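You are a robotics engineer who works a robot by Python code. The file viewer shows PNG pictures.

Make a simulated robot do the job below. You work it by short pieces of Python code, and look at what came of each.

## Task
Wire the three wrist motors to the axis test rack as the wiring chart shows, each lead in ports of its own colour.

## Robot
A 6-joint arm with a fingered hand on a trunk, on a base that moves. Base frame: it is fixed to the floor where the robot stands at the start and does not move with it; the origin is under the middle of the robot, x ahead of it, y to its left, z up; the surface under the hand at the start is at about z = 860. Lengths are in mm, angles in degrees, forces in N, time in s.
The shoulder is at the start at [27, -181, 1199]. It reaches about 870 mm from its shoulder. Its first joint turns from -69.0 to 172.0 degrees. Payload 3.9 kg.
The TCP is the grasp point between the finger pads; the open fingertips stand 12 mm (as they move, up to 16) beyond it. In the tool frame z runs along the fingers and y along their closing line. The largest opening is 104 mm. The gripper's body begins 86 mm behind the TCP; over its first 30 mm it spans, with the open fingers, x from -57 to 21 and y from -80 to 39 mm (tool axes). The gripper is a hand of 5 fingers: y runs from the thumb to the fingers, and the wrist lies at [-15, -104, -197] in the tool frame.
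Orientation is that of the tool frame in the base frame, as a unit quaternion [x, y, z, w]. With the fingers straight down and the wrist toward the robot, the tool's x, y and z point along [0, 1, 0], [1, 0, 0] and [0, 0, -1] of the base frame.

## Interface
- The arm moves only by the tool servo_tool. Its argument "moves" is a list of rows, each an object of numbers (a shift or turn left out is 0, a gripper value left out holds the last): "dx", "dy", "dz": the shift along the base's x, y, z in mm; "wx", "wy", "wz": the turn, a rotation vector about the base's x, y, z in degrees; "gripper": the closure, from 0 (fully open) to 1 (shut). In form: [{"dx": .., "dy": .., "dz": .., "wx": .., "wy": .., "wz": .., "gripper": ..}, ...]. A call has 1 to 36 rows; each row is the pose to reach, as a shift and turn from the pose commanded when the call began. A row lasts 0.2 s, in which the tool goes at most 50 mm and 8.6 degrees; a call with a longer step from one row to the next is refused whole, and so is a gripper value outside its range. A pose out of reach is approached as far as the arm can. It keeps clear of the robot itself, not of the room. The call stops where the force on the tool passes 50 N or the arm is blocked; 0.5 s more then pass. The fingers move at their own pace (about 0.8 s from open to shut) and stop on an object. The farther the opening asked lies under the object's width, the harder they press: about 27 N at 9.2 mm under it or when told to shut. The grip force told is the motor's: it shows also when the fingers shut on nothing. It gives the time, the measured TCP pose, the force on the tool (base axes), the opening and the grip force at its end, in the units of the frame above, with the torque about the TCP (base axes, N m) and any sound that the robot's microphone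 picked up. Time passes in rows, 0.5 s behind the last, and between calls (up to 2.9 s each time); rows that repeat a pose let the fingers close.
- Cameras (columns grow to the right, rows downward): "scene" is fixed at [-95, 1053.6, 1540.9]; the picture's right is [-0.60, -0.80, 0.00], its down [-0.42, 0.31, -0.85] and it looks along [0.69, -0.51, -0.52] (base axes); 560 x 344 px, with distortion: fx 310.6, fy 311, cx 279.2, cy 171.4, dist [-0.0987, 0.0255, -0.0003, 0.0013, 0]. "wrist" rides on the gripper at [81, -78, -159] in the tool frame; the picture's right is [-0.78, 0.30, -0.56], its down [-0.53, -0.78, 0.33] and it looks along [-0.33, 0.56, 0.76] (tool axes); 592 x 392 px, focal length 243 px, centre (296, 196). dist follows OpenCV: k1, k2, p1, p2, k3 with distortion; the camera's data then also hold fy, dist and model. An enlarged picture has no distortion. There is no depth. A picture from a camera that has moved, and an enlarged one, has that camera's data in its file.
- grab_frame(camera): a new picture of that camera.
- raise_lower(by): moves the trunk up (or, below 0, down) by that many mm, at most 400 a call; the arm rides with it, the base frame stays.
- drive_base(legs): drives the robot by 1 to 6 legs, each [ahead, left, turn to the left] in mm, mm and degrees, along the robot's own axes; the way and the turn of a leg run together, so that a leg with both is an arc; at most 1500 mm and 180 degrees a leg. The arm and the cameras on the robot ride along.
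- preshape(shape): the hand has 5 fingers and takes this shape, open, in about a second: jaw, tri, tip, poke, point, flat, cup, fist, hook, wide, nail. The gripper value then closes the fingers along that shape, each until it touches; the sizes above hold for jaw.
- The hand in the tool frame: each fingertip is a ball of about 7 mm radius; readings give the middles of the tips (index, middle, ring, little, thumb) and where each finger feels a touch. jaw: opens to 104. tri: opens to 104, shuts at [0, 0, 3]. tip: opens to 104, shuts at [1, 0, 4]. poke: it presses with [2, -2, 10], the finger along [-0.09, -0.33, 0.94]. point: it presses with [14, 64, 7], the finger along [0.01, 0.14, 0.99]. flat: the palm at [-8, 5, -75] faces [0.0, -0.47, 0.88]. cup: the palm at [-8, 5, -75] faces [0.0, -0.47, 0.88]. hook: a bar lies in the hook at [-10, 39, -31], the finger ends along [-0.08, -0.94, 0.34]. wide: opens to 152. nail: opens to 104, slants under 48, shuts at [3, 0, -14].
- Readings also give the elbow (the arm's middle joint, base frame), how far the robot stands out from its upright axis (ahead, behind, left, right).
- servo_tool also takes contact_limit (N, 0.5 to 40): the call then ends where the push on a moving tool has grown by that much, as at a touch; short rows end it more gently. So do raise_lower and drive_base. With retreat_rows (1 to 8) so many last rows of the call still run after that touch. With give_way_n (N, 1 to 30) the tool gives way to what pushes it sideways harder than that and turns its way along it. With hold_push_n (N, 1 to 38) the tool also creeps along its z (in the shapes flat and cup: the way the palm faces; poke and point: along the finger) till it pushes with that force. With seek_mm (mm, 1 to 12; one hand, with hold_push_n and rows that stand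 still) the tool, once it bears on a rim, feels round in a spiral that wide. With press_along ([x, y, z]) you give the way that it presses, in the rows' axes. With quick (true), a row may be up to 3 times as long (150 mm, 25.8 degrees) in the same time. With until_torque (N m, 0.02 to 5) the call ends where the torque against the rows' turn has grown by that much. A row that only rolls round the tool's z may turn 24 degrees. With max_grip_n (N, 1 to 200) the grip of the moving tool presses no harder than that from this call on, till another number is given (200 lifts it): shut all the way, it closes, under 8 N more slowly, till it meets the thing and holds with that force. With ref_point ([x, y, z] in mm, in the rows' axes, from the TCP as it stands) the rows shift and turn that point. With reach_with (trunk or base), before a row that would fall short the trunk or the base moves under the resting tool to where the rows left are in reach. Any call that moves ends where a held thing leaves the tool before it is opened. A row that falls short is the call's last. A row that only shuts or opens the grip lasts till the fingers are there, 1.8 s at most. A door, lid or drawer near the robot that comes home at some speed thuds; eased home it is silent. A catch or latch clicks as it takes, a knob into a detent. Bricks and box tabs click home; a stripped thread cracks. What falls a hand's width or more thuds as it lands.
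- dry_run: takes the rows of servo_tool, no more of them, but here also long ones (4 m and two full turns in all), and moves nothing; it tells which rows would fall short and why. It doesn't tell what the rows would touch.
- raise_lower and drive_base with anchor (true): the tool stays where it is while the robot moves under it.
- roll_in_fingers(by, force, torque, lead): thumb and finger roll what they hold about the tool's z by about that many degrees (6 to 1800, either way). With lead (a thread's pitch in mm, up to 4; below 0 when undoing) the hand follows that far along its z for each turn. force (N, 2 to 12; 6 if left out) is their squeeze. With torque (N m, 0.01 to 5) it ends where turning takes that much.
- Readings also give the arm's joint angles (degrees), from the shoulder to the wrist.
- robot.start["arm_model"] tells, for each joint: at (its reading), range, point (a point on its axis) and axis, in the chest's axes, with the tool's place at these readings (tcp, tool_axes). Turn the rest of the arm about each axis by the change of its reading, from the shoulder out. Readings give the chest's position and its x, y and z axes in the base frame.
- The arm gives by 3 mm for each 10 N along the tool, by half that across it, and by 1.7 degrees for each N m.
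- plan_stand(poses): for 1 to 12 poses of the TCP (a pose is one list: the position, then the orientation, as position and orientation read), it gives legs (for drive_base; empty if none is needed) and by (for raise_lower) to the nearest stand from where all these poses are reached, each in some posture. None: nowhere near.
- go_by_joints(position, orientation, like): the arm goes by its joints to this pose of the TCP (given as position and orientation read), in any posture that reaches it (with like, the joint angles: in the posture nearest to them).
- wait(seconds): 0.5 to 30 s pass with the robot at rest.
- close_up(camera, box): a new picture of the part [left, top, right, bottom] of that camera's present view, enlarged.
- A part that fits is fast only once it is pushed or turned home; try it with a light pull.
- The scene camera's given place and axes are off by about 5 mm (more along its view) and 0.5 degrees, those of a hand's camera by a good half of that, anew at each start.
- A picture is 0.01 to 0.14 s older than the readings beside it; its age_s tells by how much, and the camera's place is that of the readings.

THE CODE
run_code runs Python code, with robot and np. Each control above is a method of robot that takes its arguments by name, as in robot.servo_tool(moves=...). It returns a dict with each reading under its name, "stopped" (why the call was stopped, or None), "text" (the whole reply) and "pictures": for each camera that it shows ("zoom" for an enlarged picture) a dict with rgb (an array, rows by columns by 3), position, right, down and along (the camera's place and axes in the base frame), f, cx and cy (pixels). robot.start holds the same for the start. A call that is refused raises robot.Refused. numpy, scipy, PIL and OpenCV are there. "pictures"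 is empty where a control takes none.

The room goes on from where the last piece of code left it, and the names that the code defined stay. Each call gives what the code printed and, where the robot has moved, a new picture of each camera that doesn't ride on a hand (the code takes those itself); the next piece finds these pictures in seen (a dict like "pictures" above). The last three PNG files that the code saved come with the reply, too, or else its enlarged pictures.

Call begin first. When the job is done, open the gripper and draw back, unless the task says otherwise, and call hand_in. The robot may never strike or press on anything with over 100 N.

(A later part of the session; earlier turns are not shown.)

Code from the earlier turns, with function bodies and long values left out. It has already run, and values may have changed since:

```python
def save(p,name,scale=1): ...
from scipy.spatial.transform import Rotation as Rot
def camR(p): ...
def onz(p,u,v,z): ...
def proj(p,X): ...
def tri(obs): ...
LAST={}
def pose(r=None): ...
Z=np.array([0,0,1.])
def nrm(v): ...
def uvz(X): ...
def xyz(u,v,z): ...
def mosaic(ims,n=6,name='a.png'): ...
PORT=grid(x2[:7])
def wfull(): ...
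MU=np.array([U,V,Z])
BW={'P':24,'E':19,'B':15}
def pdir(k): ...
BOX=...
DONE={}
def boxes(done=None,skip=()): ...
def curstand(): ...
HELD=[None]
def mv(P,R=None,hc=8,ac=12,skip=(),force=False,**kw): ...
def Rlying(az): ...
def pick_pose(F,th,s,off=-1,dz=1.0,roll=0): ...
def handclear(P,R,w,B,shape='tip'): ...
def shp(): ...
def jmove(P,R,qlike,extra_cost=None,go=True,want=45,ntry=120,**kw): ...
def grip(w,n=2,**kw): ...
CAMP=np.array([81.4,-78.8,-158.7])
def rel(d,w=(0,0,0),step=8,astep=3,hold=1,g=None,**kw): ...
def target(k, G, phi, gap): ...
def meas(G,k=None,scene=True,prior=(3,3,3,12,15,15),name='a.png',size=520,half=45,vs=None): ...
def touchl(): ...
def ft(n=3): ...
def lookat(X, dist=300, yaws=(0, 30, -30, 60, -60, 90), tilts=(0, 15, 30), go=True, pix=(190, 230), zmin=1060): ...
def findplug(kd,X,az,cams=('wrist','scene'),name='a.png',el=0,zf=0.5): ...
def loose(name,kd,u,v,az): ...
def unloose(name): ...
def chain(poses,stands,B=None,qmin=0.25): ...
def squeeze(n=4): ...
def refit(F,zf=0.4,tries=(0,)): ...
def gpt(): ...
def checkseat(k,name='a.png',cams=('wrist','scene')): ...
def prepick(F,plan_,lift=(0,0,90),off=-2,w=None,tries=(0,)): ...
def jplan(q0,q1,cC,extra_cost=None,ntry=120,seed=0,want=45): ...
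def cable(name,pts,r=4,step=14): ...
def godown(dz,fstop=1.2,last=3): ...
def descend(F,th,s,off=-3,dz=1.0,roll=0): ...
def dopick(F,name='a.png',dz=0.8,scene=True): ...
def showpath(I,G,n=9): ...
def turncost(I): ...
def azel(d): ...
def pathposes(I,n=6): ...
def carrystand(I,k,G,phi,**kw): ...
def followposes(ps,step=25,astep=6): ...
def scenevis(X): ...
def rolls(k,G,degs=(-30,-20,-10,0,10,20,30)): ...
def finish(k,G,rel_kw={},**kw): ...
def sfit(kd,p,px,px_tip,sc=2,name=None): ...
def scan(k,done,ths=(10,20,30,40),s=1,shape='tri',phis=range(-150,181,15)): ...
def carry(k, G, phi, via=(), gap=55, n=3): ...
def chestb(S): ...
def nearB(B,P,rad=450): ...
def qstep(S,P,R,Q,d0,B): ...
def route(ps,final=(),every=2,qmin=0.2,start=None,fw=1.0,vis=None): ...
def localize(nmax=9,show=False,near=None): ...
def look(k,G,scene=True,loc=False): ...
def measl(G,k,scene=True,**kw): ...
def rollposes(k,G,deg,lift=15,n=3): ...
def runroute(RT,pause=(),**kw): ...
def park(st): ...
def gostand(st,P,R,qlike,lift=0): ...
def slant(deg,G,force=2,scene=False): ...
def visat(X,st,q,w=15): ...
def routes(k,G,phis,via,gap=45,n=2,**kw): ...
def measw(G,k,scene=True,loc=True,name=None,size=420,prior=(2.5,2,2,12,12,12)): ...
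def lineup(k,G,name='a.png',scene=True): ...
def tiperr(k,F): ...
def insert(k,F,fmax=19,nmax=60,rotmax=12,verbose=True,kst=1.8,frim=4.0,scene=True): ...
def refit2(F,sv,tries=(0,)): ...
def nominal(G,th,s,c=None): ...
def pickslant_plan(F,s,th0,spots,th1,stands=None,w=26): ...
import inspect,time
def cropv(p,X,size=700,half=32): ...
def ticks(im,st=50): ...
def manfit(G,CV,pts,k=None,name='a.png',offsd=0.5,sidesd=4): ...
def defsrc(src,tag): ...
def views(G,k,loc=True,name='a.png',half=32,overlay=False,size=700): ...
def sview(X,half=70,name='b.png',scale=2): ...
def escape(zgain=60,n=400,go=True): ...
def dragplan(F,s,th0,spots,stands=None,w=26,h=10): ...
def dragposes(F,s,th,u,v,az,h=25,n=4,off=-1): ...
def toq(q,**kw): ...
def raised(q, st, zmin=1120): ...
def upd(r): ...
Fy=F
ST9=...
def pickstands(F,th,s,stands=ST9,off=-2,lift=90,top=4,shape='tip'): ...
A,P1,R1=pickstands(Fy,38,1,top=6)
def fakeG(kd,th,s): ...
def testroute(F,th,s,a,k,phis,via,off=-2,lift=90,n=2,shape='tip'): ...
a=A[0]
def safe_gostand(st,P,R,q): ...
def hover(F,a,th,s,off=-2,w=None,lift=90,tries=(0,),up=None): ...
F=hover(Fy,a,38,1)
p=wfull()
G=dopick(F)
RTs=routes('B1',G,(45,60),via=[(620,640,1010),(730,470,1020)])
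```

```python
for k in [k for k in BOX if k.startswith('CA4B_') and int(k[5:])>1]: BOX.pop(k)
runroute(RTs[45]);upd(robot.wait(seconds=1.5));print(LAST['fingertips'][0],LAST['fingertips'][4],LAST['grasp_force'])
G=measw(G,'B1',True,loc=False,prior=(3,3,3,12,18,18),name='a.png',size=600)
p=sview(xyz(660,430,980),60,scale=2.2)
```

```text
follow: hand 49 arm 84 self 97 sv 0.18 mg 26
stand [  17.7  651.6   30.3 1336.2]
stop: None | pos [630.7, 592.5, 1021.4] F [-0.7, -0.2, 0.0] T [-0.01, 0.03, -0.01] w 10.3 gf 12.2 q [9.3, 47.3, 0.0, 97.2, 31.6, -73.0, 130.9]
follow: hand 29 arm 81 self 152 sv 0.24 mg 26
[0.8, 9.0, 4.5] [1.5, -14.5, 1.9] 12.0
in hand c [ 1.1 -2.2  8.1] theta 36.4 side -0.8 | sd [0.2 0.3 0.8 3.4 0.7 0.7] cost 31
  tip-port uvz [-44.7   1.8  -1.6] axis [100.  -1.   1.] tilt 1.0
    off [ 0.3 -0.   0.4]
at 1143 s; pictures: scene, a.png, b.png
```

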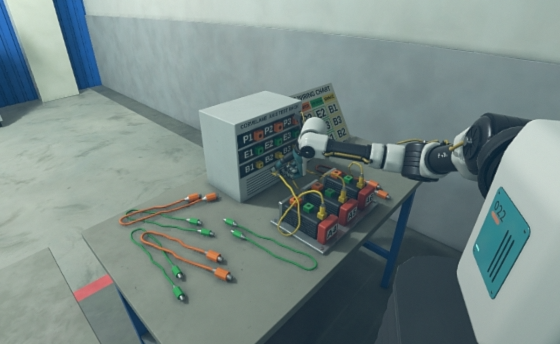

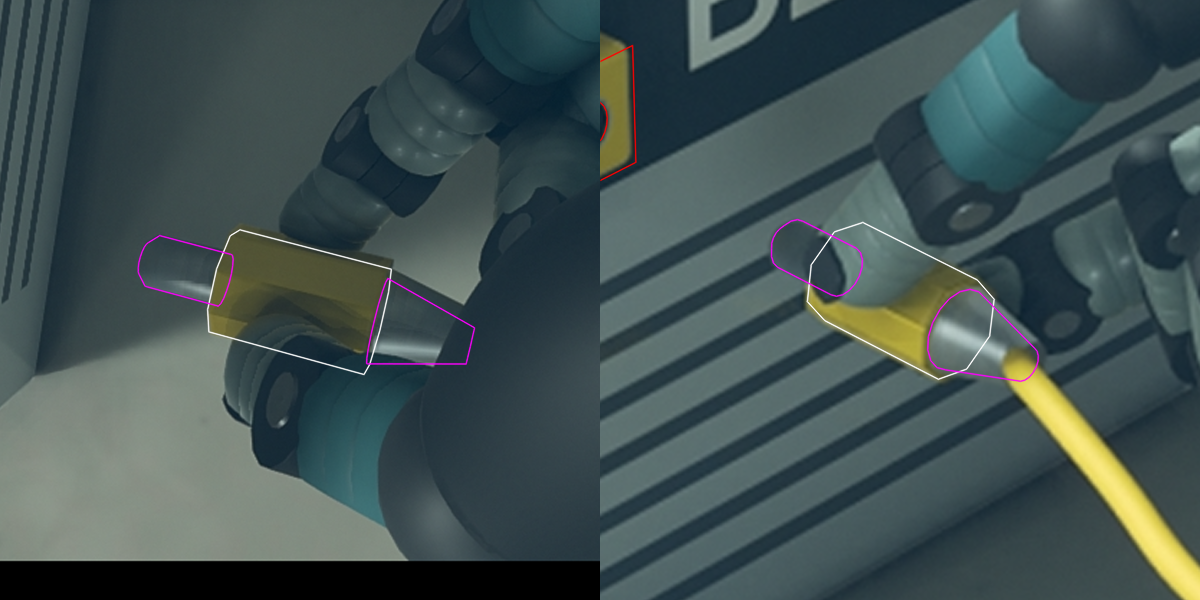

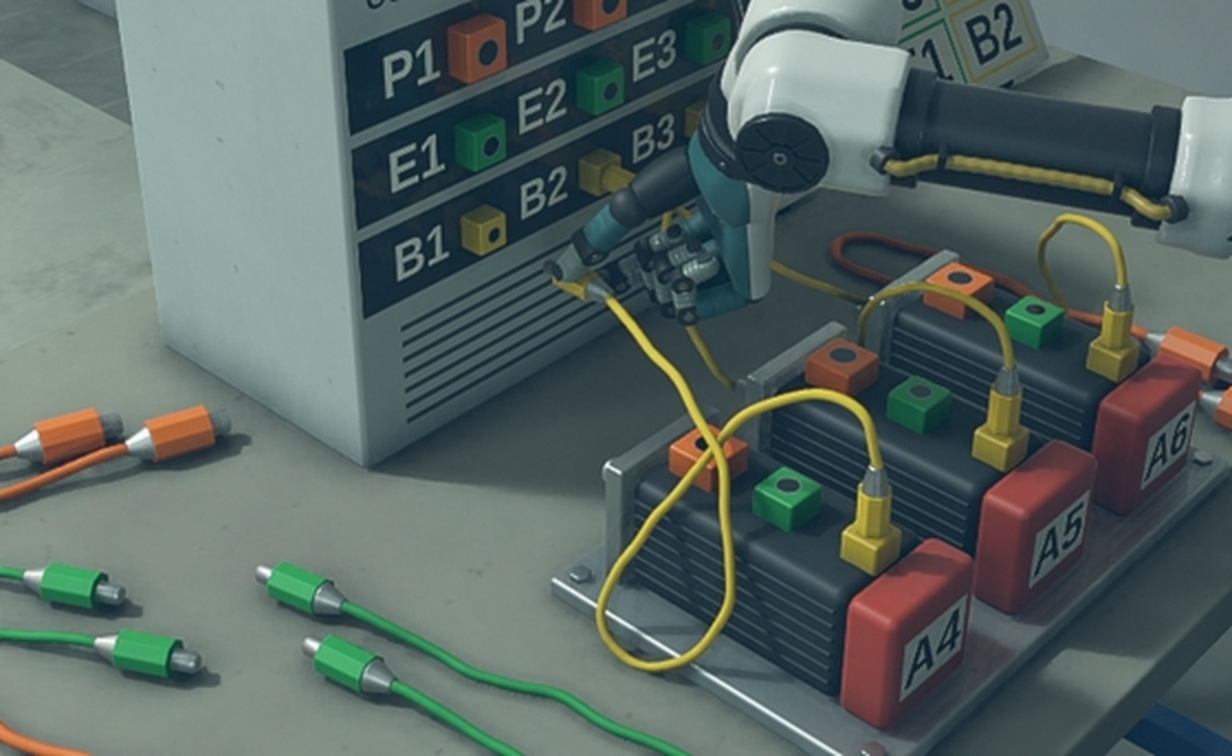

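```python
G=lineup('B1',G,name='c.png')
gap,e=tiperr('B1',G);tilt=np.degrees(np.arccos(G['R'][:,0]@pdir('B1')))
if np.linalg.norm(e)<3 and tilt<5: ok=finish('B1',G);print(ok)
```

```text
in hand c [ 1.1 -2.1  8.1] theta 36.3 side -1.1 | sd [0.2 0.5 0.7 3.2 0.6 0.7] cost 30
  tip-port uvz [-44.6   1.8  -1.5] axis [100.  -1.   1.] tilt 1.0
    off [ 0.3 -0.   0.4]
  align turn 1.0 shift [26.7 -2.2  1.8] | home: hand (20.0, 'plugB2', 5) arm 74 mg 36 sv 0.24
in hand c [ 1.1 -2.1  8.2] theta 36.1 side -0.9 | sd [0.2 0.5 0.7 3.3 0.6 0.7] cost 29
  tip-port uvz [-16.8   0.8  -1.9] axis [100.  -1.   0.] tilt 0.4
    off [-1.1 -0.4 -0.8]
  align turn 0.4 shift [10.8 -1.   2. ] | home: hand (20.0, 'plugB2', 5) arm 74 mg 40 sv 0.24
  loc ['P1', 'E2', 'E1', 'A5P'] tcp shift [-1.5  1.  -2.4] sd [0.1 0.3 0.1] rms 0.09
in hand c [ 1.6 -2.5  7.2] theta 36.2 side -1.2 | sd [0.2 0.5 0.7 3.5 0.6 0.7] cost 23
  tip-port uvz [-7.9  0.5  1.7] axis [100.   0.   0.] tilt 0.1
    off [-0.1 -0.8  0.8]
  loc ['P1', 'E2', 'E1', 'A5P'] tcp shift [-0.7  2.5 -1.1] sd [0.1 0.3 0.1] rms 0.04
in hand c [ 1.5 -2.5  6.9] theta 36.4 side -0.4 | sd [0.2 0.4 0.7 3.5 0.6 0.7] cost 24
  tip-port uvz [-3.8  0.   0.2] axis [100.  -0.  -1.] tilt 0.8
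    off [-0.1 -0.5  0.4]
  16.2 in 8.9 F [-13.2   1.5   1.2] M [  7. -17. -34.] rot [-0. -3. -5.] gf 27 th 1  
  17.3 in 11.5 F [-10.5  -0.1   0.1] M [-14. -29. -17.] rot [-0. -3. -5.] gf 28 th 2  ['heard: snap']
  snap after 17 steps; moved [14.4  0.9 -0.7] F [-10.5  -0.1   0.1]
  pull: cmd 7.0 moved [-1.9  1.1  0.7] F [ 4.3 -2.2 -2.3]
  released; F [-0.3  0.4  0.2]  
True
at 1177 s; pictures: scene, c.png, b.png, a.png
```

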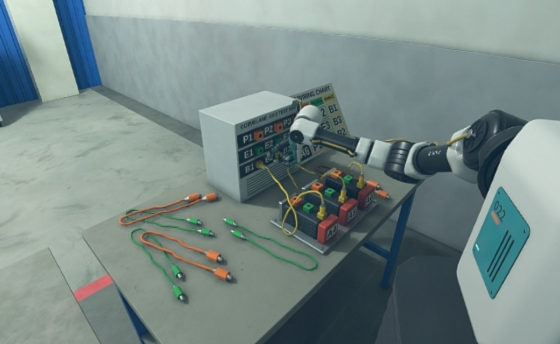

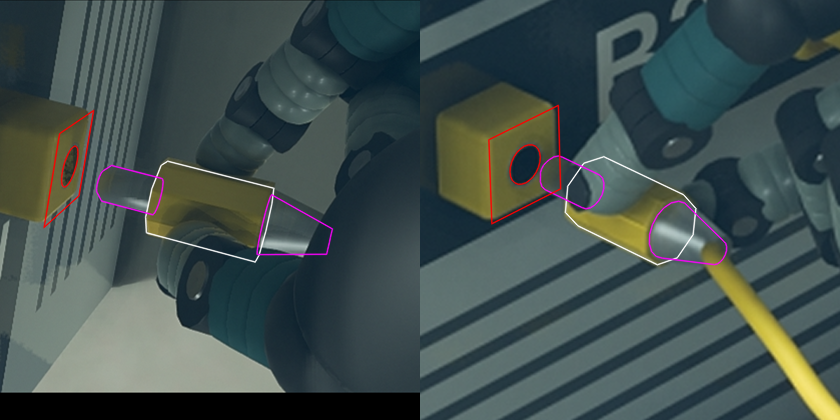

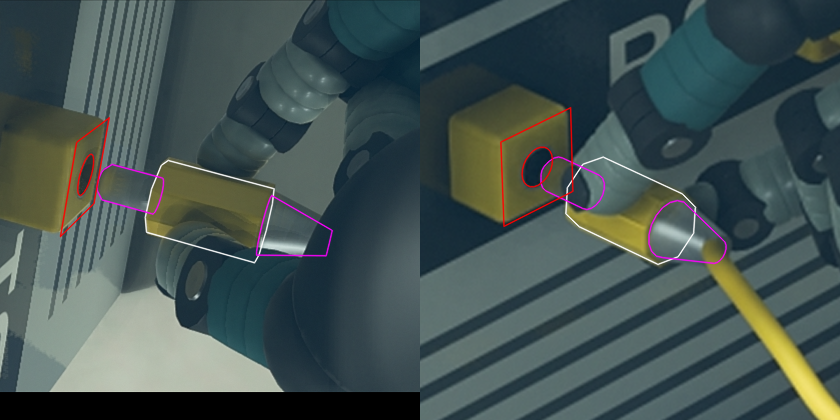

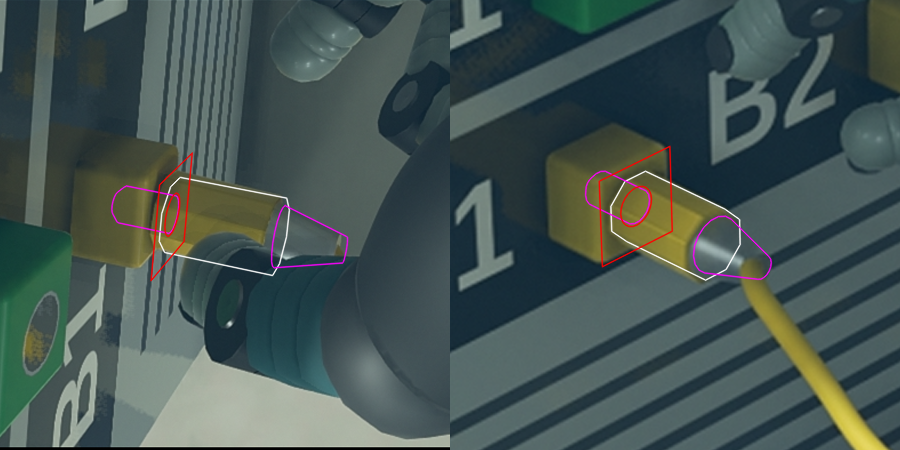

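```python
P,R=pose();mv(P+xyz(-35,0,75),R,hc=3)
SV=[]
lookat(xyz(620,430,930),dist=380,yaws=(0,30,-30),tilts=(0,15));p=wfull();SV.append(p);save(p,'a.png',2.5)
p=sview(xyz(660,380,980),70,scale=2.4);SV.append(p)
```

```text
Traceback (most recent call last):
  File "code182", line 4, in <module>
    lookat(xyz(620,430,930),dist=380,yaws=(0,30,-30),tilts=(0,15));p=wfull();SV.append(p);save(p,'a.png',2.5)
    ~~~~~~^^^^^^^^^^^^^^^^^^^^^^^^^^^^^^^^^^^^^^^^^^^^^^^^^^^^^^^^
  File "code43", line 19, in lookat
    if best is None: raise RuntimeError('no view')
                     ^^^^^^^^^^^^^^^^^^^^^^^^^^^^^
RuntimeError: no view
at 1179 s; pictures: scene
```

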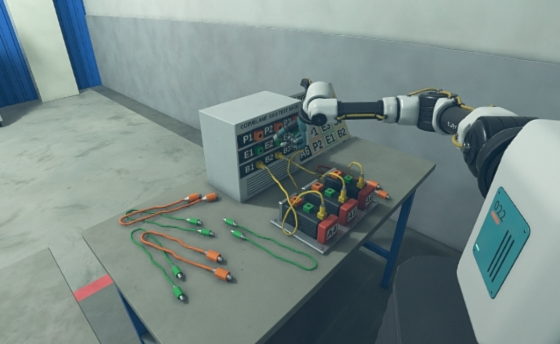

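```python
SV=[]
p=sview(xyz(660,380,980),70,scale=2.4);SV.append(p)
lookat(xyz(600,450,930),dist=300,yaws=(0,30,-30,60,-60,90,-90),tilts=(0,15,30,45));p=wfull();SV.append(p);save(p,'a.png',2.5);print(uvz(p['position']))
```

```text
path n 24 bad 0 hand 48 arm 72 self 227 sv 0.02 uvz [ 649.  348. 1060.] [ 744.  459. 1099.] q [-34. 100.  74. -28.  42. 103.]
[ 533.6  385.  1216.8]
at 1185 s; pictures: scene, b.png, a.png
```

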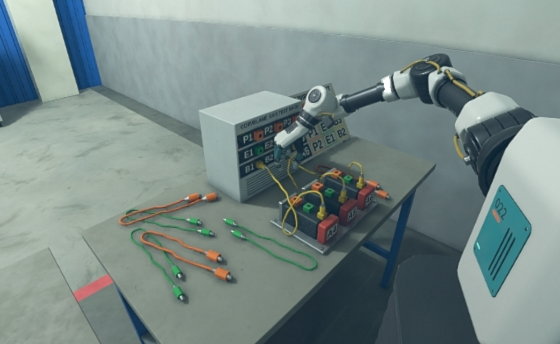

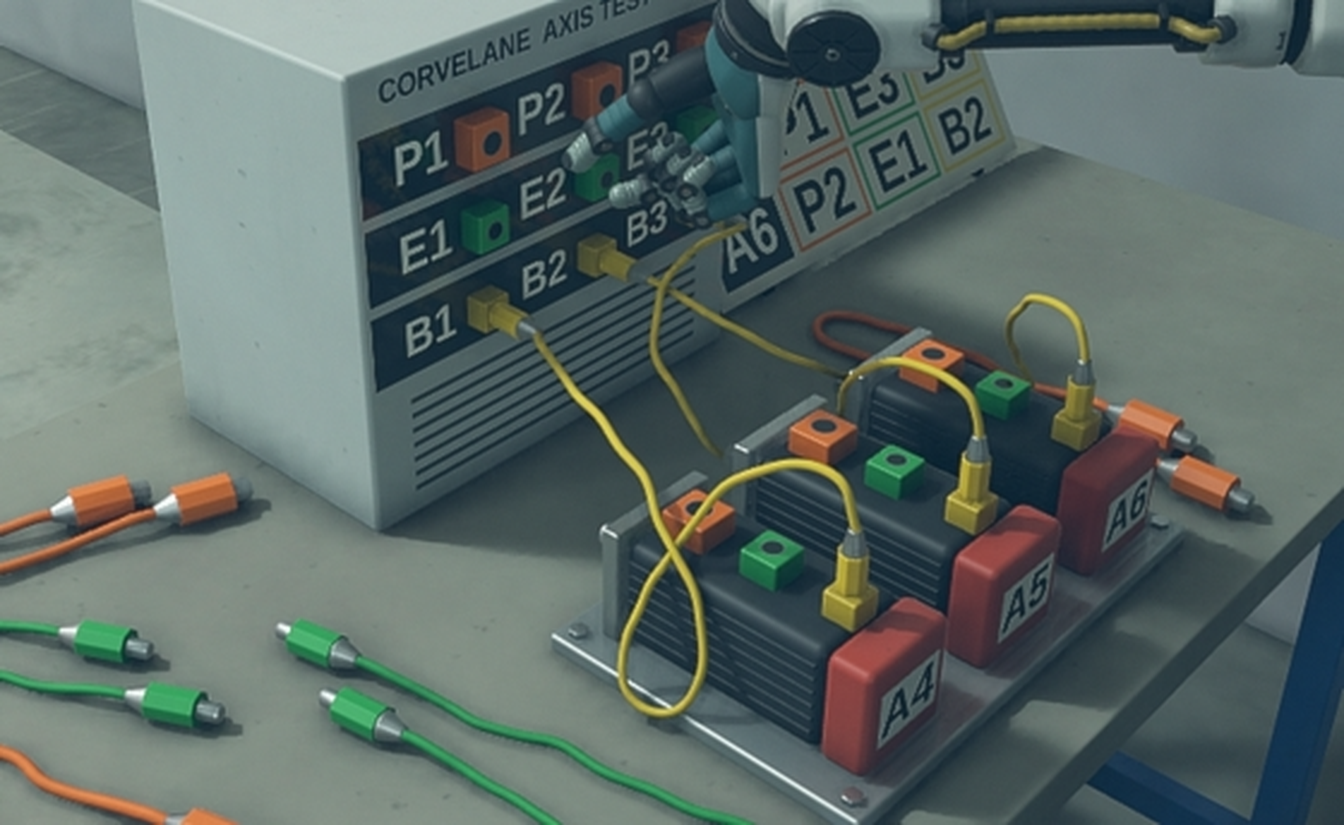

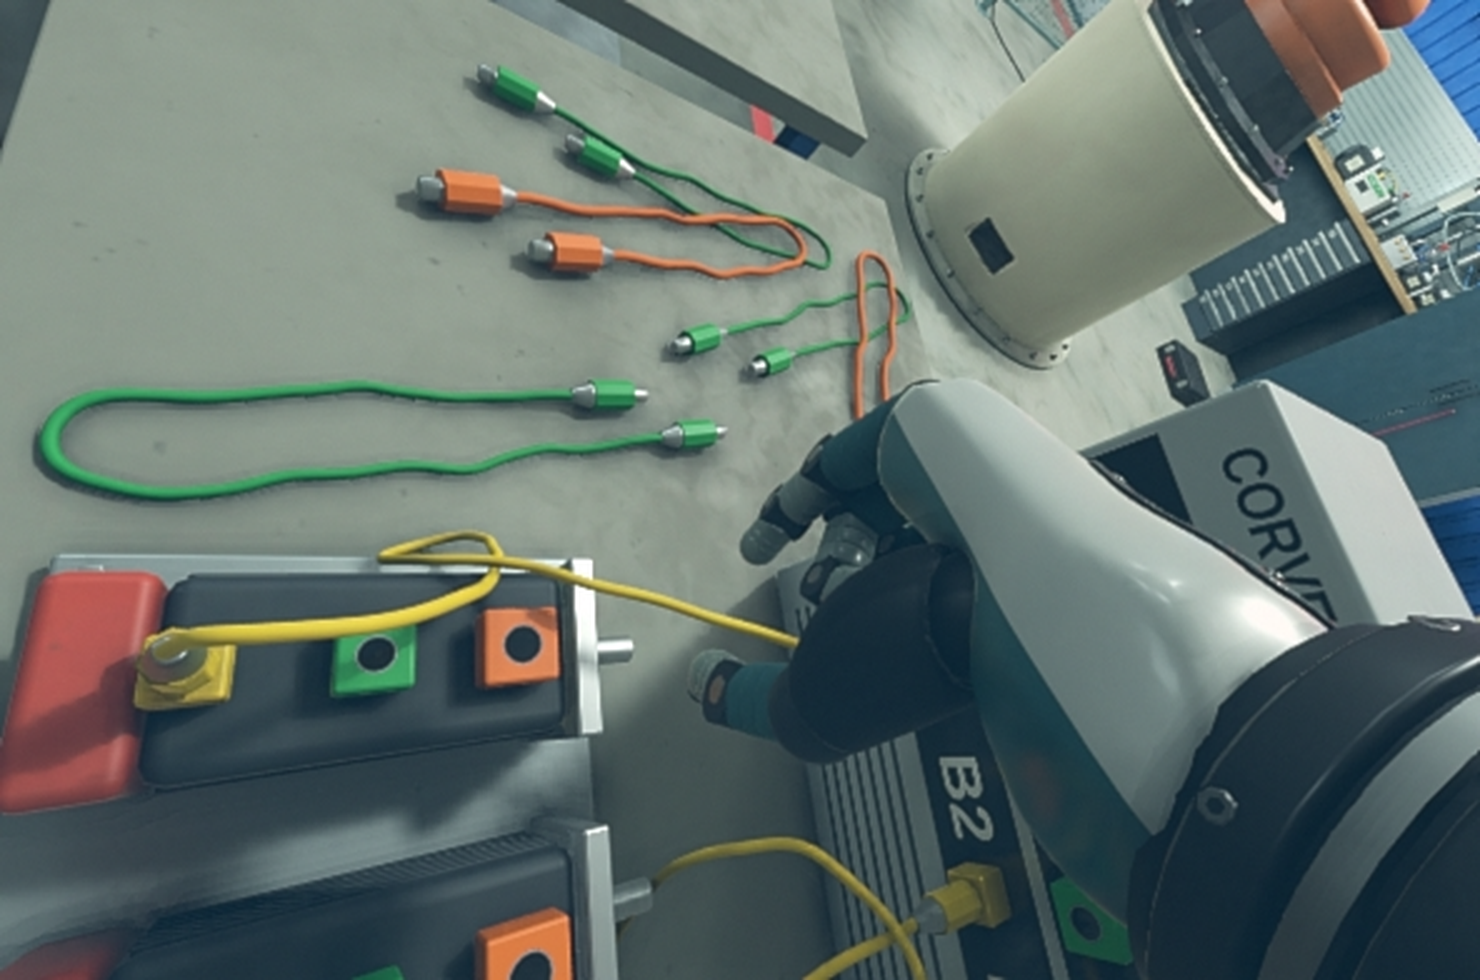

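```python
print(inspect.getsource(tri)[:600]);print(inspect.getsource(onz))
def rays(p,px):
    px=np.atleast_2d(np.array(px,float));d=np.c_[(px[:,0]-p['cx'])/p['f'],(px[:,1]-p['cy'])/p.get('fy',p['f']),np.ones(len(px))]@camR(p);return d/np.linalg.norm(d,axis=1)[:,None]
def dens(pl,n=80):
    pl=np.array(pl,float);L=np.r_[0,np.cumsum(np.linalg.norm(np.diff(pl,axis=0),axis=1))];t=np.linspace(0,L[-1],n);return np.c_[np.interp(t,L,pl[:,0]),np.interp(t,L,pl[:,1])]
def tricurve(p1,l1,s1,p2,l2,s2,nout=14):
    a=rays(p1,dens(l1)/s1);b=rays(p2,dens(l2)/s2);o=p2['position']-p1['position'];n=np.cross(a[:,None],b[None]);nn=np.linalg.norm(n,axis=2);D=np.abs(n@o)/nn
    t1=np.einsum('ijk,ijk->ij',np.cross(o,b)[None].repeat(len(a),0),n)/nn**2;N,M=D.shape;C=np.full((N+1,M+1),1e9);C[0,0]=0;Bk=np.zeros((N,M),int)
    for i in range(N):
        for j in range(M):
            c=[C[i,j],C[i,j+1]+1,C[i+1,j]+1];Bk[i,j]=np.argmin(c);C[i+1,j+1]=min(c)+D[i,j]
    i,j=N-1,M-1;path=[]
    while i>=0 and j>=0: path.append((i,j));k=Bk[i,j];i-=k!=2;j-=k!=1
    path=path[::-1];X=np.array([p1['position']+a[i]*t1[i,j] for i,j in path])@MU.T;L=np.r_[0,np.cumsum(np.linalg.norm(np.diff(X,axis=0),axis=1))];t=np.linspace(0,L[-1],nout)
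    print('miss %.1f len %.0f'%(np.mean([D[i,j] for i,j in path]),L[-1]));return np.c_[[np.interp(t,L,X[:,k]) for k in range(3)]].T.round()
Y=tricurve(SV[1],[(168,638),(250,632),(360,626),(440,605),(485,583),(497,560),(487,537),(460,535),(385,555),(450,557),(520,565),(600,587),(700,612),(795,640)],2.5,
           SV[0],[(855,535),(848,492),(820,467),(770,468),(720,490),(678,548),(640,595),(623,660),(630,700),(660,715),(695,695),(703,640),(680,560),(655,510),(640,470),(590,400)],2.4,nout=18)
print(Y.astype(int).tolist())
```

```text
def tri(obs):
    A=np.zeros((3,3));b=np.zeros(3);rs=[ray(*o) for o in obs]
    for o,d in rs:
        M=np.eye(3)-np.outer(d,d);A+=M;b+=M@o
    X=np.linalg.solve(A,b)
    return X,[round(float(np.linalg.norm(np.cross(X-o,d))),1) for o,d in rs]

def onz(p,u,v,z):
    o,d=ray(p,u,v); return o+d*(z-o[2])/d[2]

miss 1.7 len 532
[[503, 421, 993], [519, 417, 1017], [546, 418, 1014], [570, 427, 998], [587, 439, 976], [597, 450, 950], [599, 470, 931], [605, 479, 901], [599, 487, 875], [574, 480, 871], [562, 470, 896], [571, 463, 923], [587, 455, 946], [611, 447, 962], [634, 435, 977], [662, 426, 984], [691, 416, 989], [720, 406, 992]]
at 1185 s; pictures: none, as the robot has not moved
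```

```python
cable('A4B',[(504,417,994),(519,417,1017),(546,418,1016),(570,427,1000),(587,439,976),(597,450,950),(605,479,901),(599,487,875),(574,480,871),(562,470,896),(571,463,923),(611,447,962),(662,426,975),(720,402,980),(770,377,986)])
FG={}
FG['g3a']=findplug('E',xyz(762,567,869.8),15,name=None);FG['g3b']=findplug('E',xyz(696,596,869.8),15,name=None);mosaic(FG['g3a']['ims']+FG['g3b']['ims'],n=4)
unloose('g3a');unloose('g3b')
for n in ('g3a','g3b'): A,_,_=pickstands(FG[n],20,1,shape='tri')
scan('E1',DONE,ths=(10,20,30),phis=range(-45,106,15));scan('A6E',DONE,ths=(10,20,30,40),phis=range(-45,136,15))
```

```text
plug [758.  571.7 869.4] (13.5, 1.9) off [ 0.5  2.7 -0.2] cost 43
plug [694.  592.3 869.6] (10.3, 1.9) off [ 0.3  3.1 -0.3] cost 29
th 20 s 1 (67.7, 'plate', 33) 44
    (20, 800, 42, 1340) 1.07 [13.0, 37.0, 61.0, -6.0, -74.0, 118.0]
    (-40, 800, 42, 1270) 1.07 [28.0, 39.0, 52.0, -6.0, -75.0, 109.0]
    (-40, 725, 42, 1270) 0.96 [35.0, 31.0, 49.0, -15.0, -78.0, 111.0]
    (20, 725, 42, 1340) 0.92 [21.0, 28.0, 58.0, -15.0, -77.0, 118.0]
th 20 s 1 (55.1, 'Lo2a2', 19) 38
    (-40, 800, 42, 1340) 0.92 [16.0, 34.0, 60.0, -9.0, -78.0, 120.0]
    (-40, 725, 42, 1340) 0.82 [24.0, 25.0, 56.0, -19.0, -80.0, 121.0]
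    (-40, 650, 30, 1270) 0.81 [44.0, 6.0, 45.0, -37.0, -83.0, 115.0]
    (20, 800, 0, 1270) 0.74 [44.0, -2.0, 61.0, 145.0, 79.0, -94.0]
E1 s 1 done ['B2', 'A6B', 'A5B', 'B3', 'A4B', 'B1']
      -45  -30  -15    0   15   30   45   60   75   90  105
  10    3    3    5   13    3    4    4    8  -20  -55  -55
  20    7    8   12   13   13   13   13   13  -18  -23  -23
  30    9   12   14   14   14   14   14   14   11    0    0
A6E s 1 done ['B2', 'A6B', 'A5B', 'B3', 'A4B', 'B1']
      -45  -30  -15    0   15   30   45   60   75   90  105  120  135
  10  -13   -7    3    3    2   -5  -14   -5    2    7    8    8    6
  20  -12   -8    2   11    3   -4  -12   -5    1    6   11   11   11
  30  -11   -9    0   13    3   -5  -13   -5    0    6   10   14   14
  40   -9   -3    5   16    5   -4  -13   -4    1    6    9   15   16
at 1185 s; pictures: a.png
```

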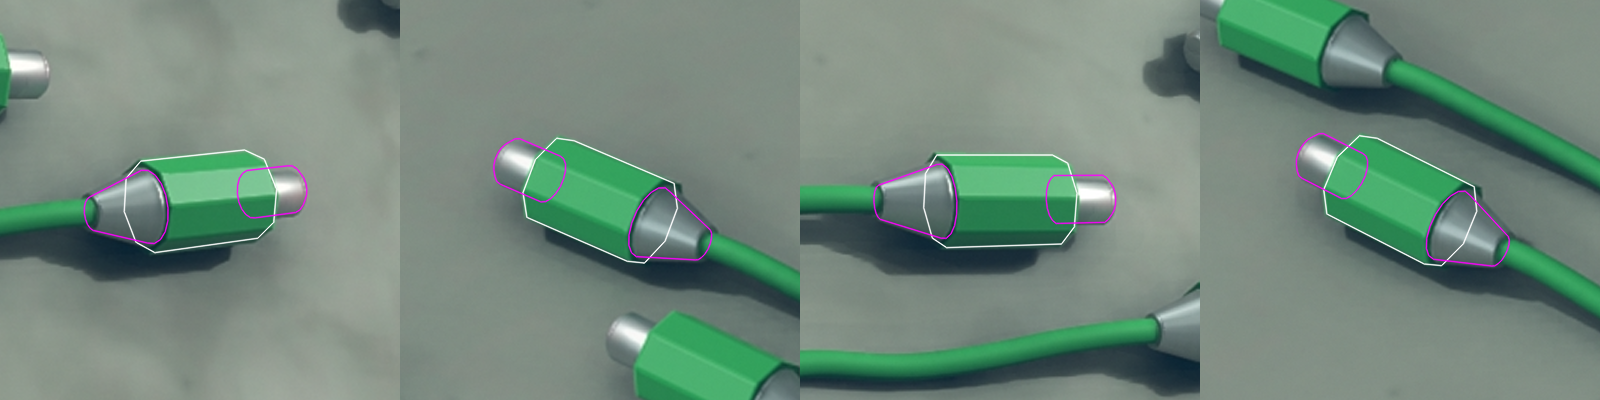

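```python
loose('g3b','E',694,592,10)
A,_,_=pickstands(FG['g3a'],22,1,shape='tri',top=2)
testroute(FG['g3a'],22,1,A[0],'E1',(45,),[(735,520,1030)],shape='tri')
P,R=pose();mv(P+xyz(-20,20,50),R,hc=1)
upd(robot.preshape(shape='tri'));print(LAST['shape'],LAST['fingertips'])
F=hover(FG['g3a'],A[0],22,1,off=-1,w=33);mosaic(F['ims']);p=wfull();save(p,'b.png',2);print(LAST['fingertips'],LAST['grip_width'])
```

```text
th 22 s 1 (17.3, 'Lg3b2', 18) 47
    (20, 800, 42, 1340) 1.12 [11.0, 37.0, 63.0, -6.0, -73.0, 120.0]
    (-40, 725, 42, 1270) 0.99 [33.0, 31.0, 51.0, -15.0, -77.0, 112.0]
phi 45 (13.1, 'rack', 0) turn 47 route 1.47 path 0.67 final 1.08 [(0, [20.0, 800.0, 30.0, 1340.0]), (4, [20.0, 650.0, 30.0, 1340.0])] [ 45.  45.  52.  36. -87. 108.]
     seen True
goto err 15.2 mm 0.2 deg
stop: None | pos [549.7, 532.4, 1096.4] F [-0.3, 0.1, -0.5] T [0.0, 0.02, 0.02] w 33.0 gf 0.0 q [-10.3, 87.8, 0.0, 76.3, -59.3, 54.9, 123.8]
tri [[8.1, 56.1, 4.4], [-9.8, 55.0, 4.5], [-25.1, -7.1, -54.7], [-36.1, -8.4, -62.5], [0.1, -58.4, 2.1]]
stand [  22.7  799.1   42.1 1338.6]
path n 31 bad 0 hand 74 arm 99 self 140 sv 0.00 uvz [670. 571. 964.] [ 804.  747. 1126.] q [  9.  45.  79.   2. -88. 119.]
refit [761.8 572.2 870.4] (15.3, 4.5) d [ 3.8 -0.4  0.9  0.9 -4.5  1.9] cost 27
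[[7.9, 23.4, 4.1], [-8.6, 24.2, 4.0], [-25.1, -7.1, -54.7], [-36.0, -8.8, -62.2], [-0.4, -23.8, 2.7]] 32.3
at 1200 s; pictures: scene, a.png, b.png
```

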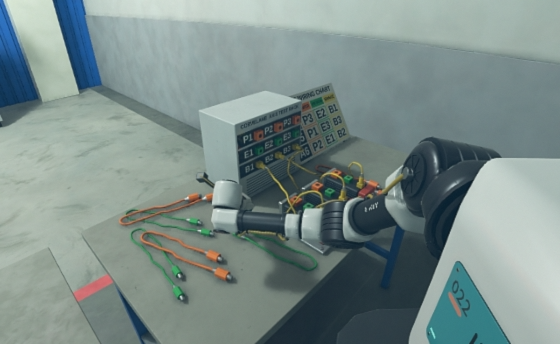

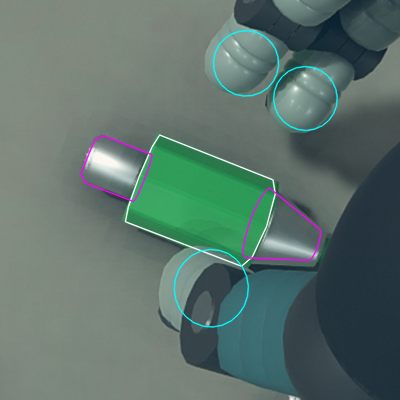

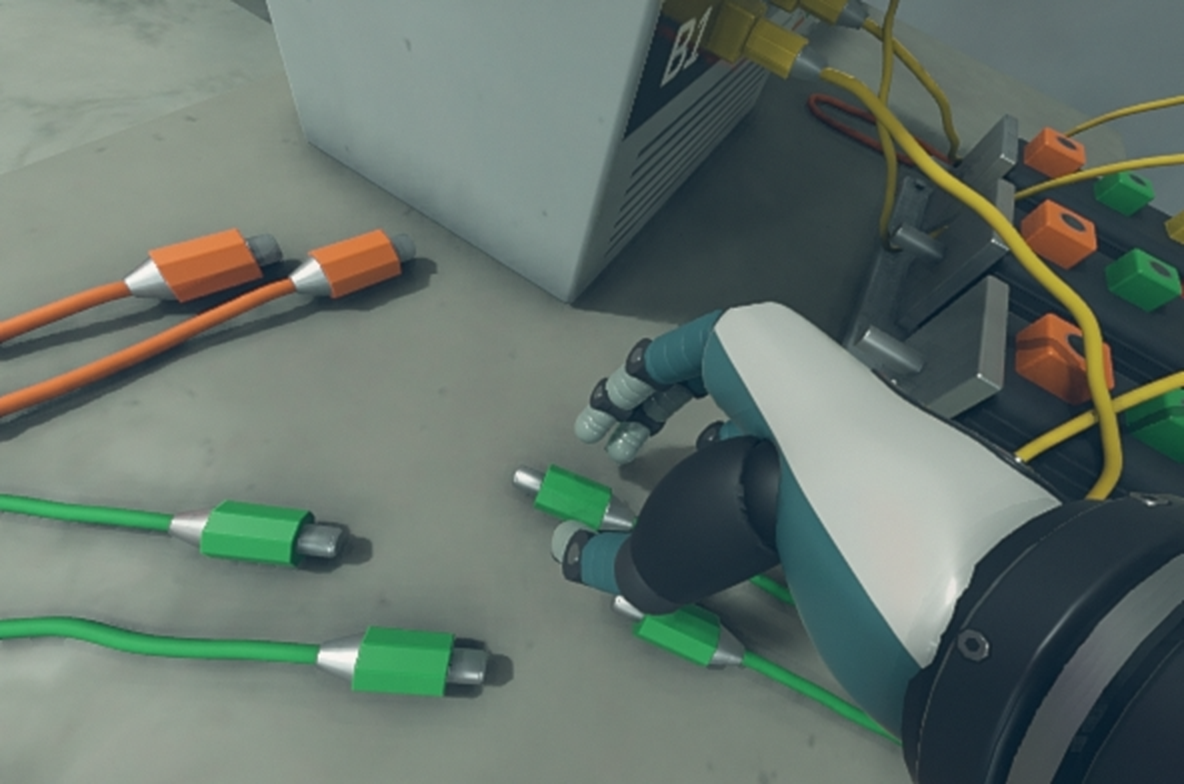

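```python
P,R=descend(F,22,1,off=-1.5,dz=1.8);squeeze();print(LAST['fingertips'])
rel([0,0,12],hold=2,step=6);print(LAST['fingertips'],LAST['grasp_force'],touchl())
G=meas(F,None,name='a.png',size=600,scene=False)
```

```text
down: z 876.4 (aim 874.5) left 0.0 F [ 0.   0.1 -0. ] 
  grip w 11.6 gf 27.2 F [0.8, -0.5, 2.3] [9.3, 12.8, 3.7] [-0.3, -14.4, 2.1] ['touch: [[7.4, 9.7, 5.6], [-7.5, 9.1, 3.5], -, -, [-0.3, -9.8, 2.9]]']
[[9.3, 12.8, 3.7], [-7.3, 13.0, 3.9], [-25.1, -5.0, -65.5], [-37.1, -5.0, -71.1], [-0.3, -14.4, 2.1]]
[[8.9, 11.0, 4.6], [-5.9, 12.7, 4.2], [-24.5, -3.9, -65.1], [-37.1, -5.0, -71.1], [0.8, -14.8, 3.2]] 26.7 ['touch: [[8.4, 7.7, 5.7], [-6.5, 9.4, 2.6], -, -, [0.7, -9.3, 3.1]]']
in hand c [ 4.2 -3.6  2.3] theta 23.3 side -6.0 | sd [0.2 0.6 1.4 2.  1.3 1. ] cost 21
at 1209 s; pictures: scene, a.png
```

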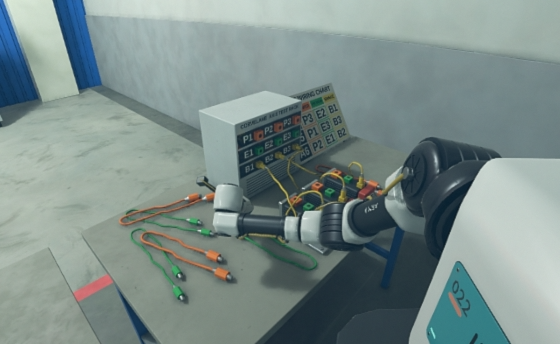

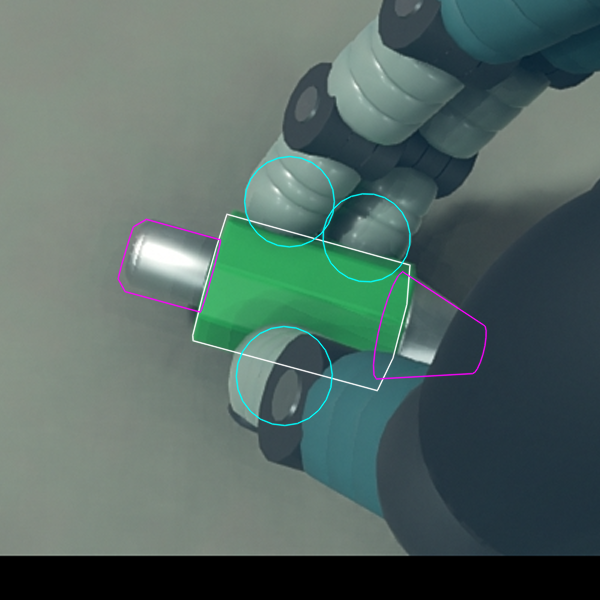

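```python
def ycon(G):
    # slide the estimate along the wrist camera's line of sight until it is midway between the fingertips
    T=np.array(LAST['fingertips']);yc=((T[0,1]+T[1,1])/2 if shp()=='tri' else T[0,1])/2+T[4,1]/2;v=nrm(G['ct']-CAMP);G=dict(G,ct=G['ct']+v*(yc-G['ct'][1])/v[1]);print('  ct',G['ct']);return G
G=ycon(G);rel([0,0,78],step=15,hold=2)
RTs=routes('E1',G,(45,55),via=[(735,520,1030)])
runroute(RTs[45]);upd(robot.wait(seconds=1.5));print(LAST['fingertips'],LAST['grasp_force'])
G=measw(G,'E1',True,loc=False,prior=(3,3,3,12,12,8),name='a.png',size=600)
```

```text
ct [ 2.1 -1.5  6.8]
carry phi 45 turn 50 hand (40.4, 'CA4B_21', 8)
route 1.40 path 0.66 final 1.01 [(0, [20.0, 800.0, 30.0, 1340.0]), (4, [20.0, 650.0, 30.0, 1340.0])] [ 48.  44.  49.  32. -90. 112.]
   home (14.6, 'P1', 18) seen True
carry phi 55 turn 59 hand (38.0, 'CA4B_20', 10)
route 1.26 path 0.70 final 0.98 [(0, [-40.0, 725.0, 42.0, 1340.0]), (2, [-40.0, 575.0, 30.0, 1340.0]), (4, [20.0, 575.0, 30.0, 1340.0])] [ 46.  41.  56.  41. -90. 120.]
   home (14.5, 'P1', 18) seen True
stand [  21.4  799.2   29.6 1338.7]
stop: None | pos [646.5, 692.0, 965.0] F [0.4, 0.5, -0.5] T [0.0, -0.02, 0.01] w 12.3 gf 18.9 q [30.6, 25.6, 0.0, 64.3, -16.9, -80.3, 101.7]
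follow: hand 36 arm 117 self 47 sv 0.10 mg 20
stop: stopped in row 13: the held thing left the tool; the commanded pose is now the measured one | pos [653.9, 507.2, 1046.7] F [0.0, -0.6, 0.5] T [0.03, 0.0, 0.02] w 0.0 gf 17.1 q [27.3, 63.4, 0.0, 57.8, 55.9, -84.9, 108.8]
Traceback (most recent call last):
  File "code188", line 7, in <module>
    runroute(RTs[45]);upd(robot.wait(seconds=1.5));print(LAST['fingertips'],LAST['grasp_force'])
    ~~~~~~~~^^^^^^^^^
  File "code105", line 8, in runroute
    if j is not None: followposes(RT['ps'][i:j],**kw)
                      ~~~~~~~~~~~^^^^^^^^^^^^^^^^^^^^
  File "code72", line 10, in followposes
    runQ(Qs,step=step,astep=astep);goto(*ps[-1])
    ~~~~^^^^^^^^^^^^^^^^^^^^^^^^^^
  File "code25", line 74, in runQ
    if r['stopped'] or np.linalg.norm(pose()[0]-p0)>15: brief();raise RuntimeError('path ended early')
                                                                ^^^^^^^^^^^^^^^^^^^^^^^^^^^^^^^^^^^^^^
RuntimeError: path ended early
at 1216 s; pictures: scene
```

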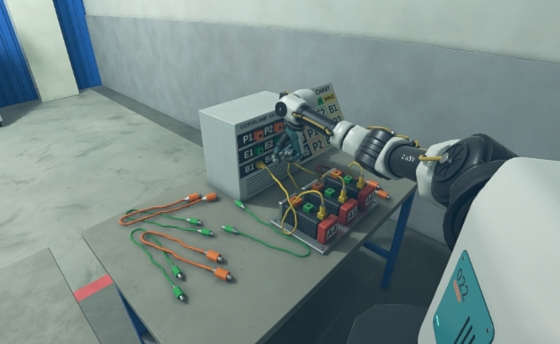

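```python
print(LAST['text'][:1500]);HELD[0]=None
p=sview(xyz(680,520,900),70,scale=2.4)
```

```text
clock: 1216.2
position: [653.9, 507.2, 1046.7]
orientation: [0.921, -0.028, 0.138, -0.364]
force: [0.0, -0.6, 0.5]
wrist_torque: [0.03, 0.0, 0.02]
grip_width: 0.0
grasp_force: 17.1
shape: tri
fingertips: [[8.7, 8.3, 4.6], [-8.7, -2.5, 1.8], [-25.5, -7.2, -54.6], [-36.1, -9.3, -61.7], [2.0, -1.1, 1.8]]
joint angles: [27.3, 63.4, 0.0, 57.8, 55.9, -84.9, 108.8]
elbow: [261.0, 490.4, 1222.3]
joints allow a turn about the tool's z of: [10.0, -20.0]
trunk travel left (down, up): [-442.0, 15.0]
robot x, y, heading: [-120.6, 790.3, 39.8]
stands out: [434.0, 321.0, 284.0, 778.0]
chest position: [-140.5, 766.7, 1338.8]
chest axes: [[0.7705, 0.6375, -0.0013], [-0.6375, 0.7705, 0.0044], [0.0038, -0.0026, 1.0]]
heard: thud
stopped in row 13: the held thing left the tool; the commanded pose is now the measured one
at 1216 s; pictures: b.png
```

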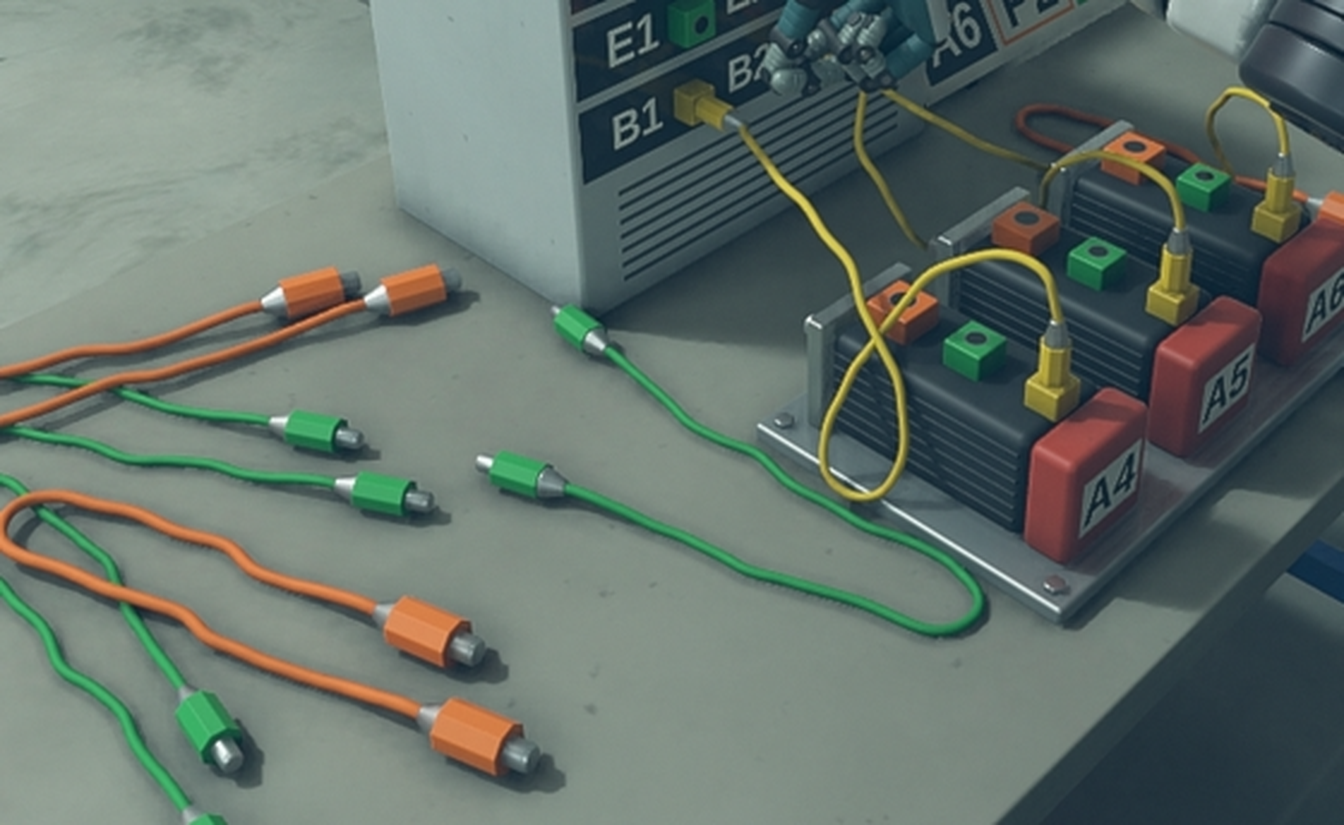

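```python
grip(34,3)
FG['g3a']=sfit('E',p,(582,330),(555,312),sc=2.4);FG['g3b']=sfit('E',p,(517,473),(480,462),sc=2.4);mosaic(FG['g3a']['ims']+FG['g3b']['ims'])
unloose('g3b');u,v,_=uvz(FG['g3b']['c']);loose('g3b','E',u,v,azel(FG['g3b']['R'][:,0])[0])
A,_,_=pickstands(FG['g3a'],16,1,shape='tri',top=3)
scan('E1',DONE,ths=(12,16,20),phis=range(0,76,15));scan('A6E',DONE,ths=(12,16,20),phis=list(range(-10,11,5))+[90,105,120])
```

```text
plug [811.7 486.8 869.8] (-3.8, 2.0) off [0. 0. 0.] cost 9
plug [733.  599.  869.8] (24.3, 5.2) off [0. 0. 0.] cost 6
th 16 s 1 (-3.0, 'rack', 0) 28
    (80, 800, 42, 1340) 0.87 [20.0, 41.0, 46.0, -2.0, -78.0, 123.0]
    (120, 800, 15, 1270) 0.84 [45.0, 13.0, 44.0, -30.0, -82.0, 108.0]
    (120, 800, 30, 1340) 0.8 [27.0, 28.0, 49.0, -15.0, -80.0, 118.0]
E1 s 1 done ['B2', 'A6B', 'A5B', 'B3', 'A4B', 'B1']
        0   15   30   45   60   75
  12   13    6    6    7   10  -20
  16   13   10   11   11   11  -19
  20   13   13   13   13   13  -18
A6E s 1 done ['B2', 'A6B', 'A5B', 'B3', 'A4B', 'B1']
      -10   -5    0    5   10   90  105  120
  12    5    5    4    4    4    7    9    9
  16    5    9    8    7    6    6   10   10
  20    5    9   11   10    7    6   11   11
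at 1219 s; pictures: scene, a.png
```

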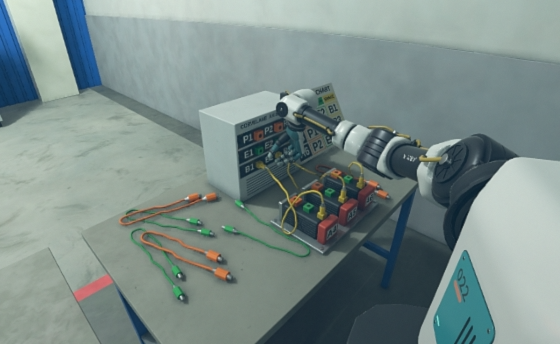

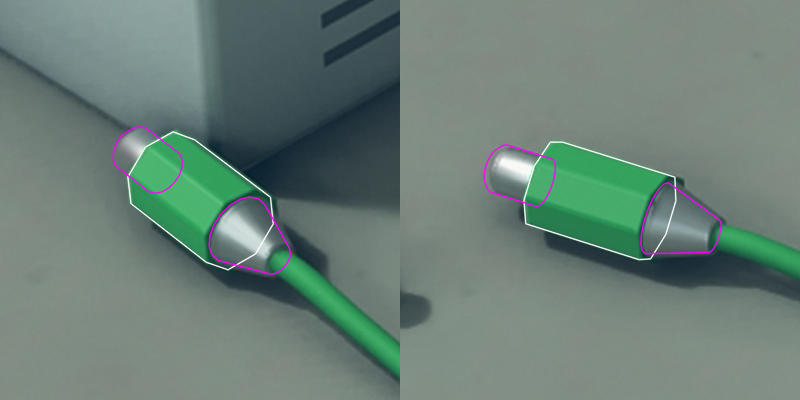

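```python
for th in (20,28,35):
    for off in (-4,-8):
        P,R=pick_pose(FG['g3a'],th,1,off=off);print(th,off,handclear(P,R,29,boxes(skip=('table',)),'tip'),handclear(P+Z*30,R,29,boxes(skip=('table',)),'tip'),handclear(P+xyz(-20,30,90),R,29,boxes(skip=('table',)),'tip'))
P1,R1=pick_pose(FG['g3a'],28,1,off=-7);P2,R2=pick_pose(dict(kd='E',c=xyz(755,535,869.8),R=Rlying(15)),28,1,off=-7)
A=chain([(P1+xyz(-20,30,90),R1),(P1,R1),(P2,R2),(P2+Z*80,R2)],ST9);print([(a['st'],round(a['qual'],2),a['qs'][1].round().tolist()) for a in A[:5]]);print(handclear(P2,R2,29,boxes(skip=('table',)),'tip'))
```

```text
20 -4 (6.6, 'rack', 0) (6.6, 'rack', 0) (33.9, 'rack', 2)
20 -8 (10.6, 'rack', 0) (10.6, 'rack', 0) (37.7, 'rack', 2)
28 -4 (6.6, 'rack', 0) (6.6, 'rack', 0) (35.0, 'rack', 1)
28 -8 (10.6, 'rack', 0) (10.6, 'rack', 0) (38.6, 'rack', 0)
35 -4 (6.6, 'rack', 0) (6.6, 'rack', 0) (35.2, 'rack', 0)
35 -8 (10.6, 'rack', 0) (10.6, 'rack', 0) (38.6, 'rack', 0)
[((80, 800, 30, 1340), np.float64(0.88), [28.0, 27.0, 44.0, -22.0, -68.0, 129.0]), ((120, 800, 30, 1340), np.float64(0.83), [17.0, 28.0, 61.0, -19.0, -75.0, 130.0]), ((80, 800, 30, 1270), np.float64(0.66), [25.0, 31.0, 62.0, -16.0, -81.0, 123.0]), ((80, 725, 42, 1340), np.float64(0.64), [14.0, 34.0, 60.0, -13.0, -80.0, 138.0]), ((20, 725, 42, 1270), np.float64(0.64), [28.0, 37.0, 51.0, -13.0, -81.0, 129.0])]
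(14.0, 'Lg3b0', 10)
at 1219 s; pictures: none, as the robot has not moved
```

```python
a=A[0];P,R=pose();mv(P+xyz(-40,40,40),R,hc=1)
upd(robot.preshape(shape='tip'));grip(29,3,max_grip_n=200)
safe_gostand(a['st'],P1+xyz(-20,30,90),R1,a['qs'][0]);mv(P1+xyz(-6,0,27),R1,hc=5,skip=('table',));upd(robot.wait(seconds=0.5))
F=refit(FG['g3a']);mosaic(F['ims']);p=wfull();save(p,'b.png',2)
print('rack corner px',proj(p,xyz(821,470,860))*2)
```

```text
Traceback (most recent call last):
  File "code192", line 2, in <module>
    a=A[0];P,R=pose();mv(P+xyz(-40,40,40),R,hc=1)
                      ~~^^^^^^^^^^^^^^^^^^^^^^^^^
  File "code22", line 32, in mv
    if Qs is None: raise RuntimeError('no straight path')
                   ^^^^^^^^^^^^^^^^^^^^^^^^^^^^^^^^^^^^^^
RuntimeError: no straight path
at 1219 s; pictures: none, as the robot has not moved
```

```python
def reshape(sh,w):
    P,R=pose();hc=min(handclear(P,R,104,boxes(),s_) for s_ in('tip','tri'))
    if hc[0]<15: escape();P,R=pose();hc=min(handclear(P,R,104,boxes(),s_) for s_ in('tip','tri'))
    assert hc[0]>10,hc
    upd(robot.preshape(shape=sh));grip(w,3,max_grip_n=200)
escape();reshape('tip',29)
safe_gostand(a['st'],P1+xyz(-20,30,90),R1,a['qs'][0]);mv(P1+xyz(-6,0,27),R1,hc=5,skip=('table',));upd(robot.wait(seconds=0.5))
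F=refit(FG['g3a']);mosaic(F['ims']);p=wfull();save(p,'b.png',2)
print('rack corner px',proj(p,xyz(821,470,860))*2)
```

```text
escape (array([35.5, 70. ]), array([ 17. ,  72.4,  69.1,  65.7, -83.3, 126.3]), array([-6.1, -2.3, 44.1]), array([ 1. , -1. , -8.7]))
no park pose
Traceback (most recent call last):
  File "code193", line 8, in <module>
    safe_gostand(a['st'],P1+xyz(-20,30,90),R1,a['qs'][0]);mv(P1+xyz(-6,0,27),R1,hc=5,skip=('table',));upd(robot.wait(seconds=0.5))
    ~~~~~~~~~~~~^^^^^^^^^^^^^^^^^^^^^^^^^^^^^^^^^^^^^^^^^
  File "code178", line 7, in safe_gostand
    print(e);r_=raised(q,st);jmove(*r_);gostand(st,P,R,q)
                             ~~~~~^^^^^
TypeError: jmove() argument after * must be an iterable, not NoneType
at 1222 s; pictures: scene
```

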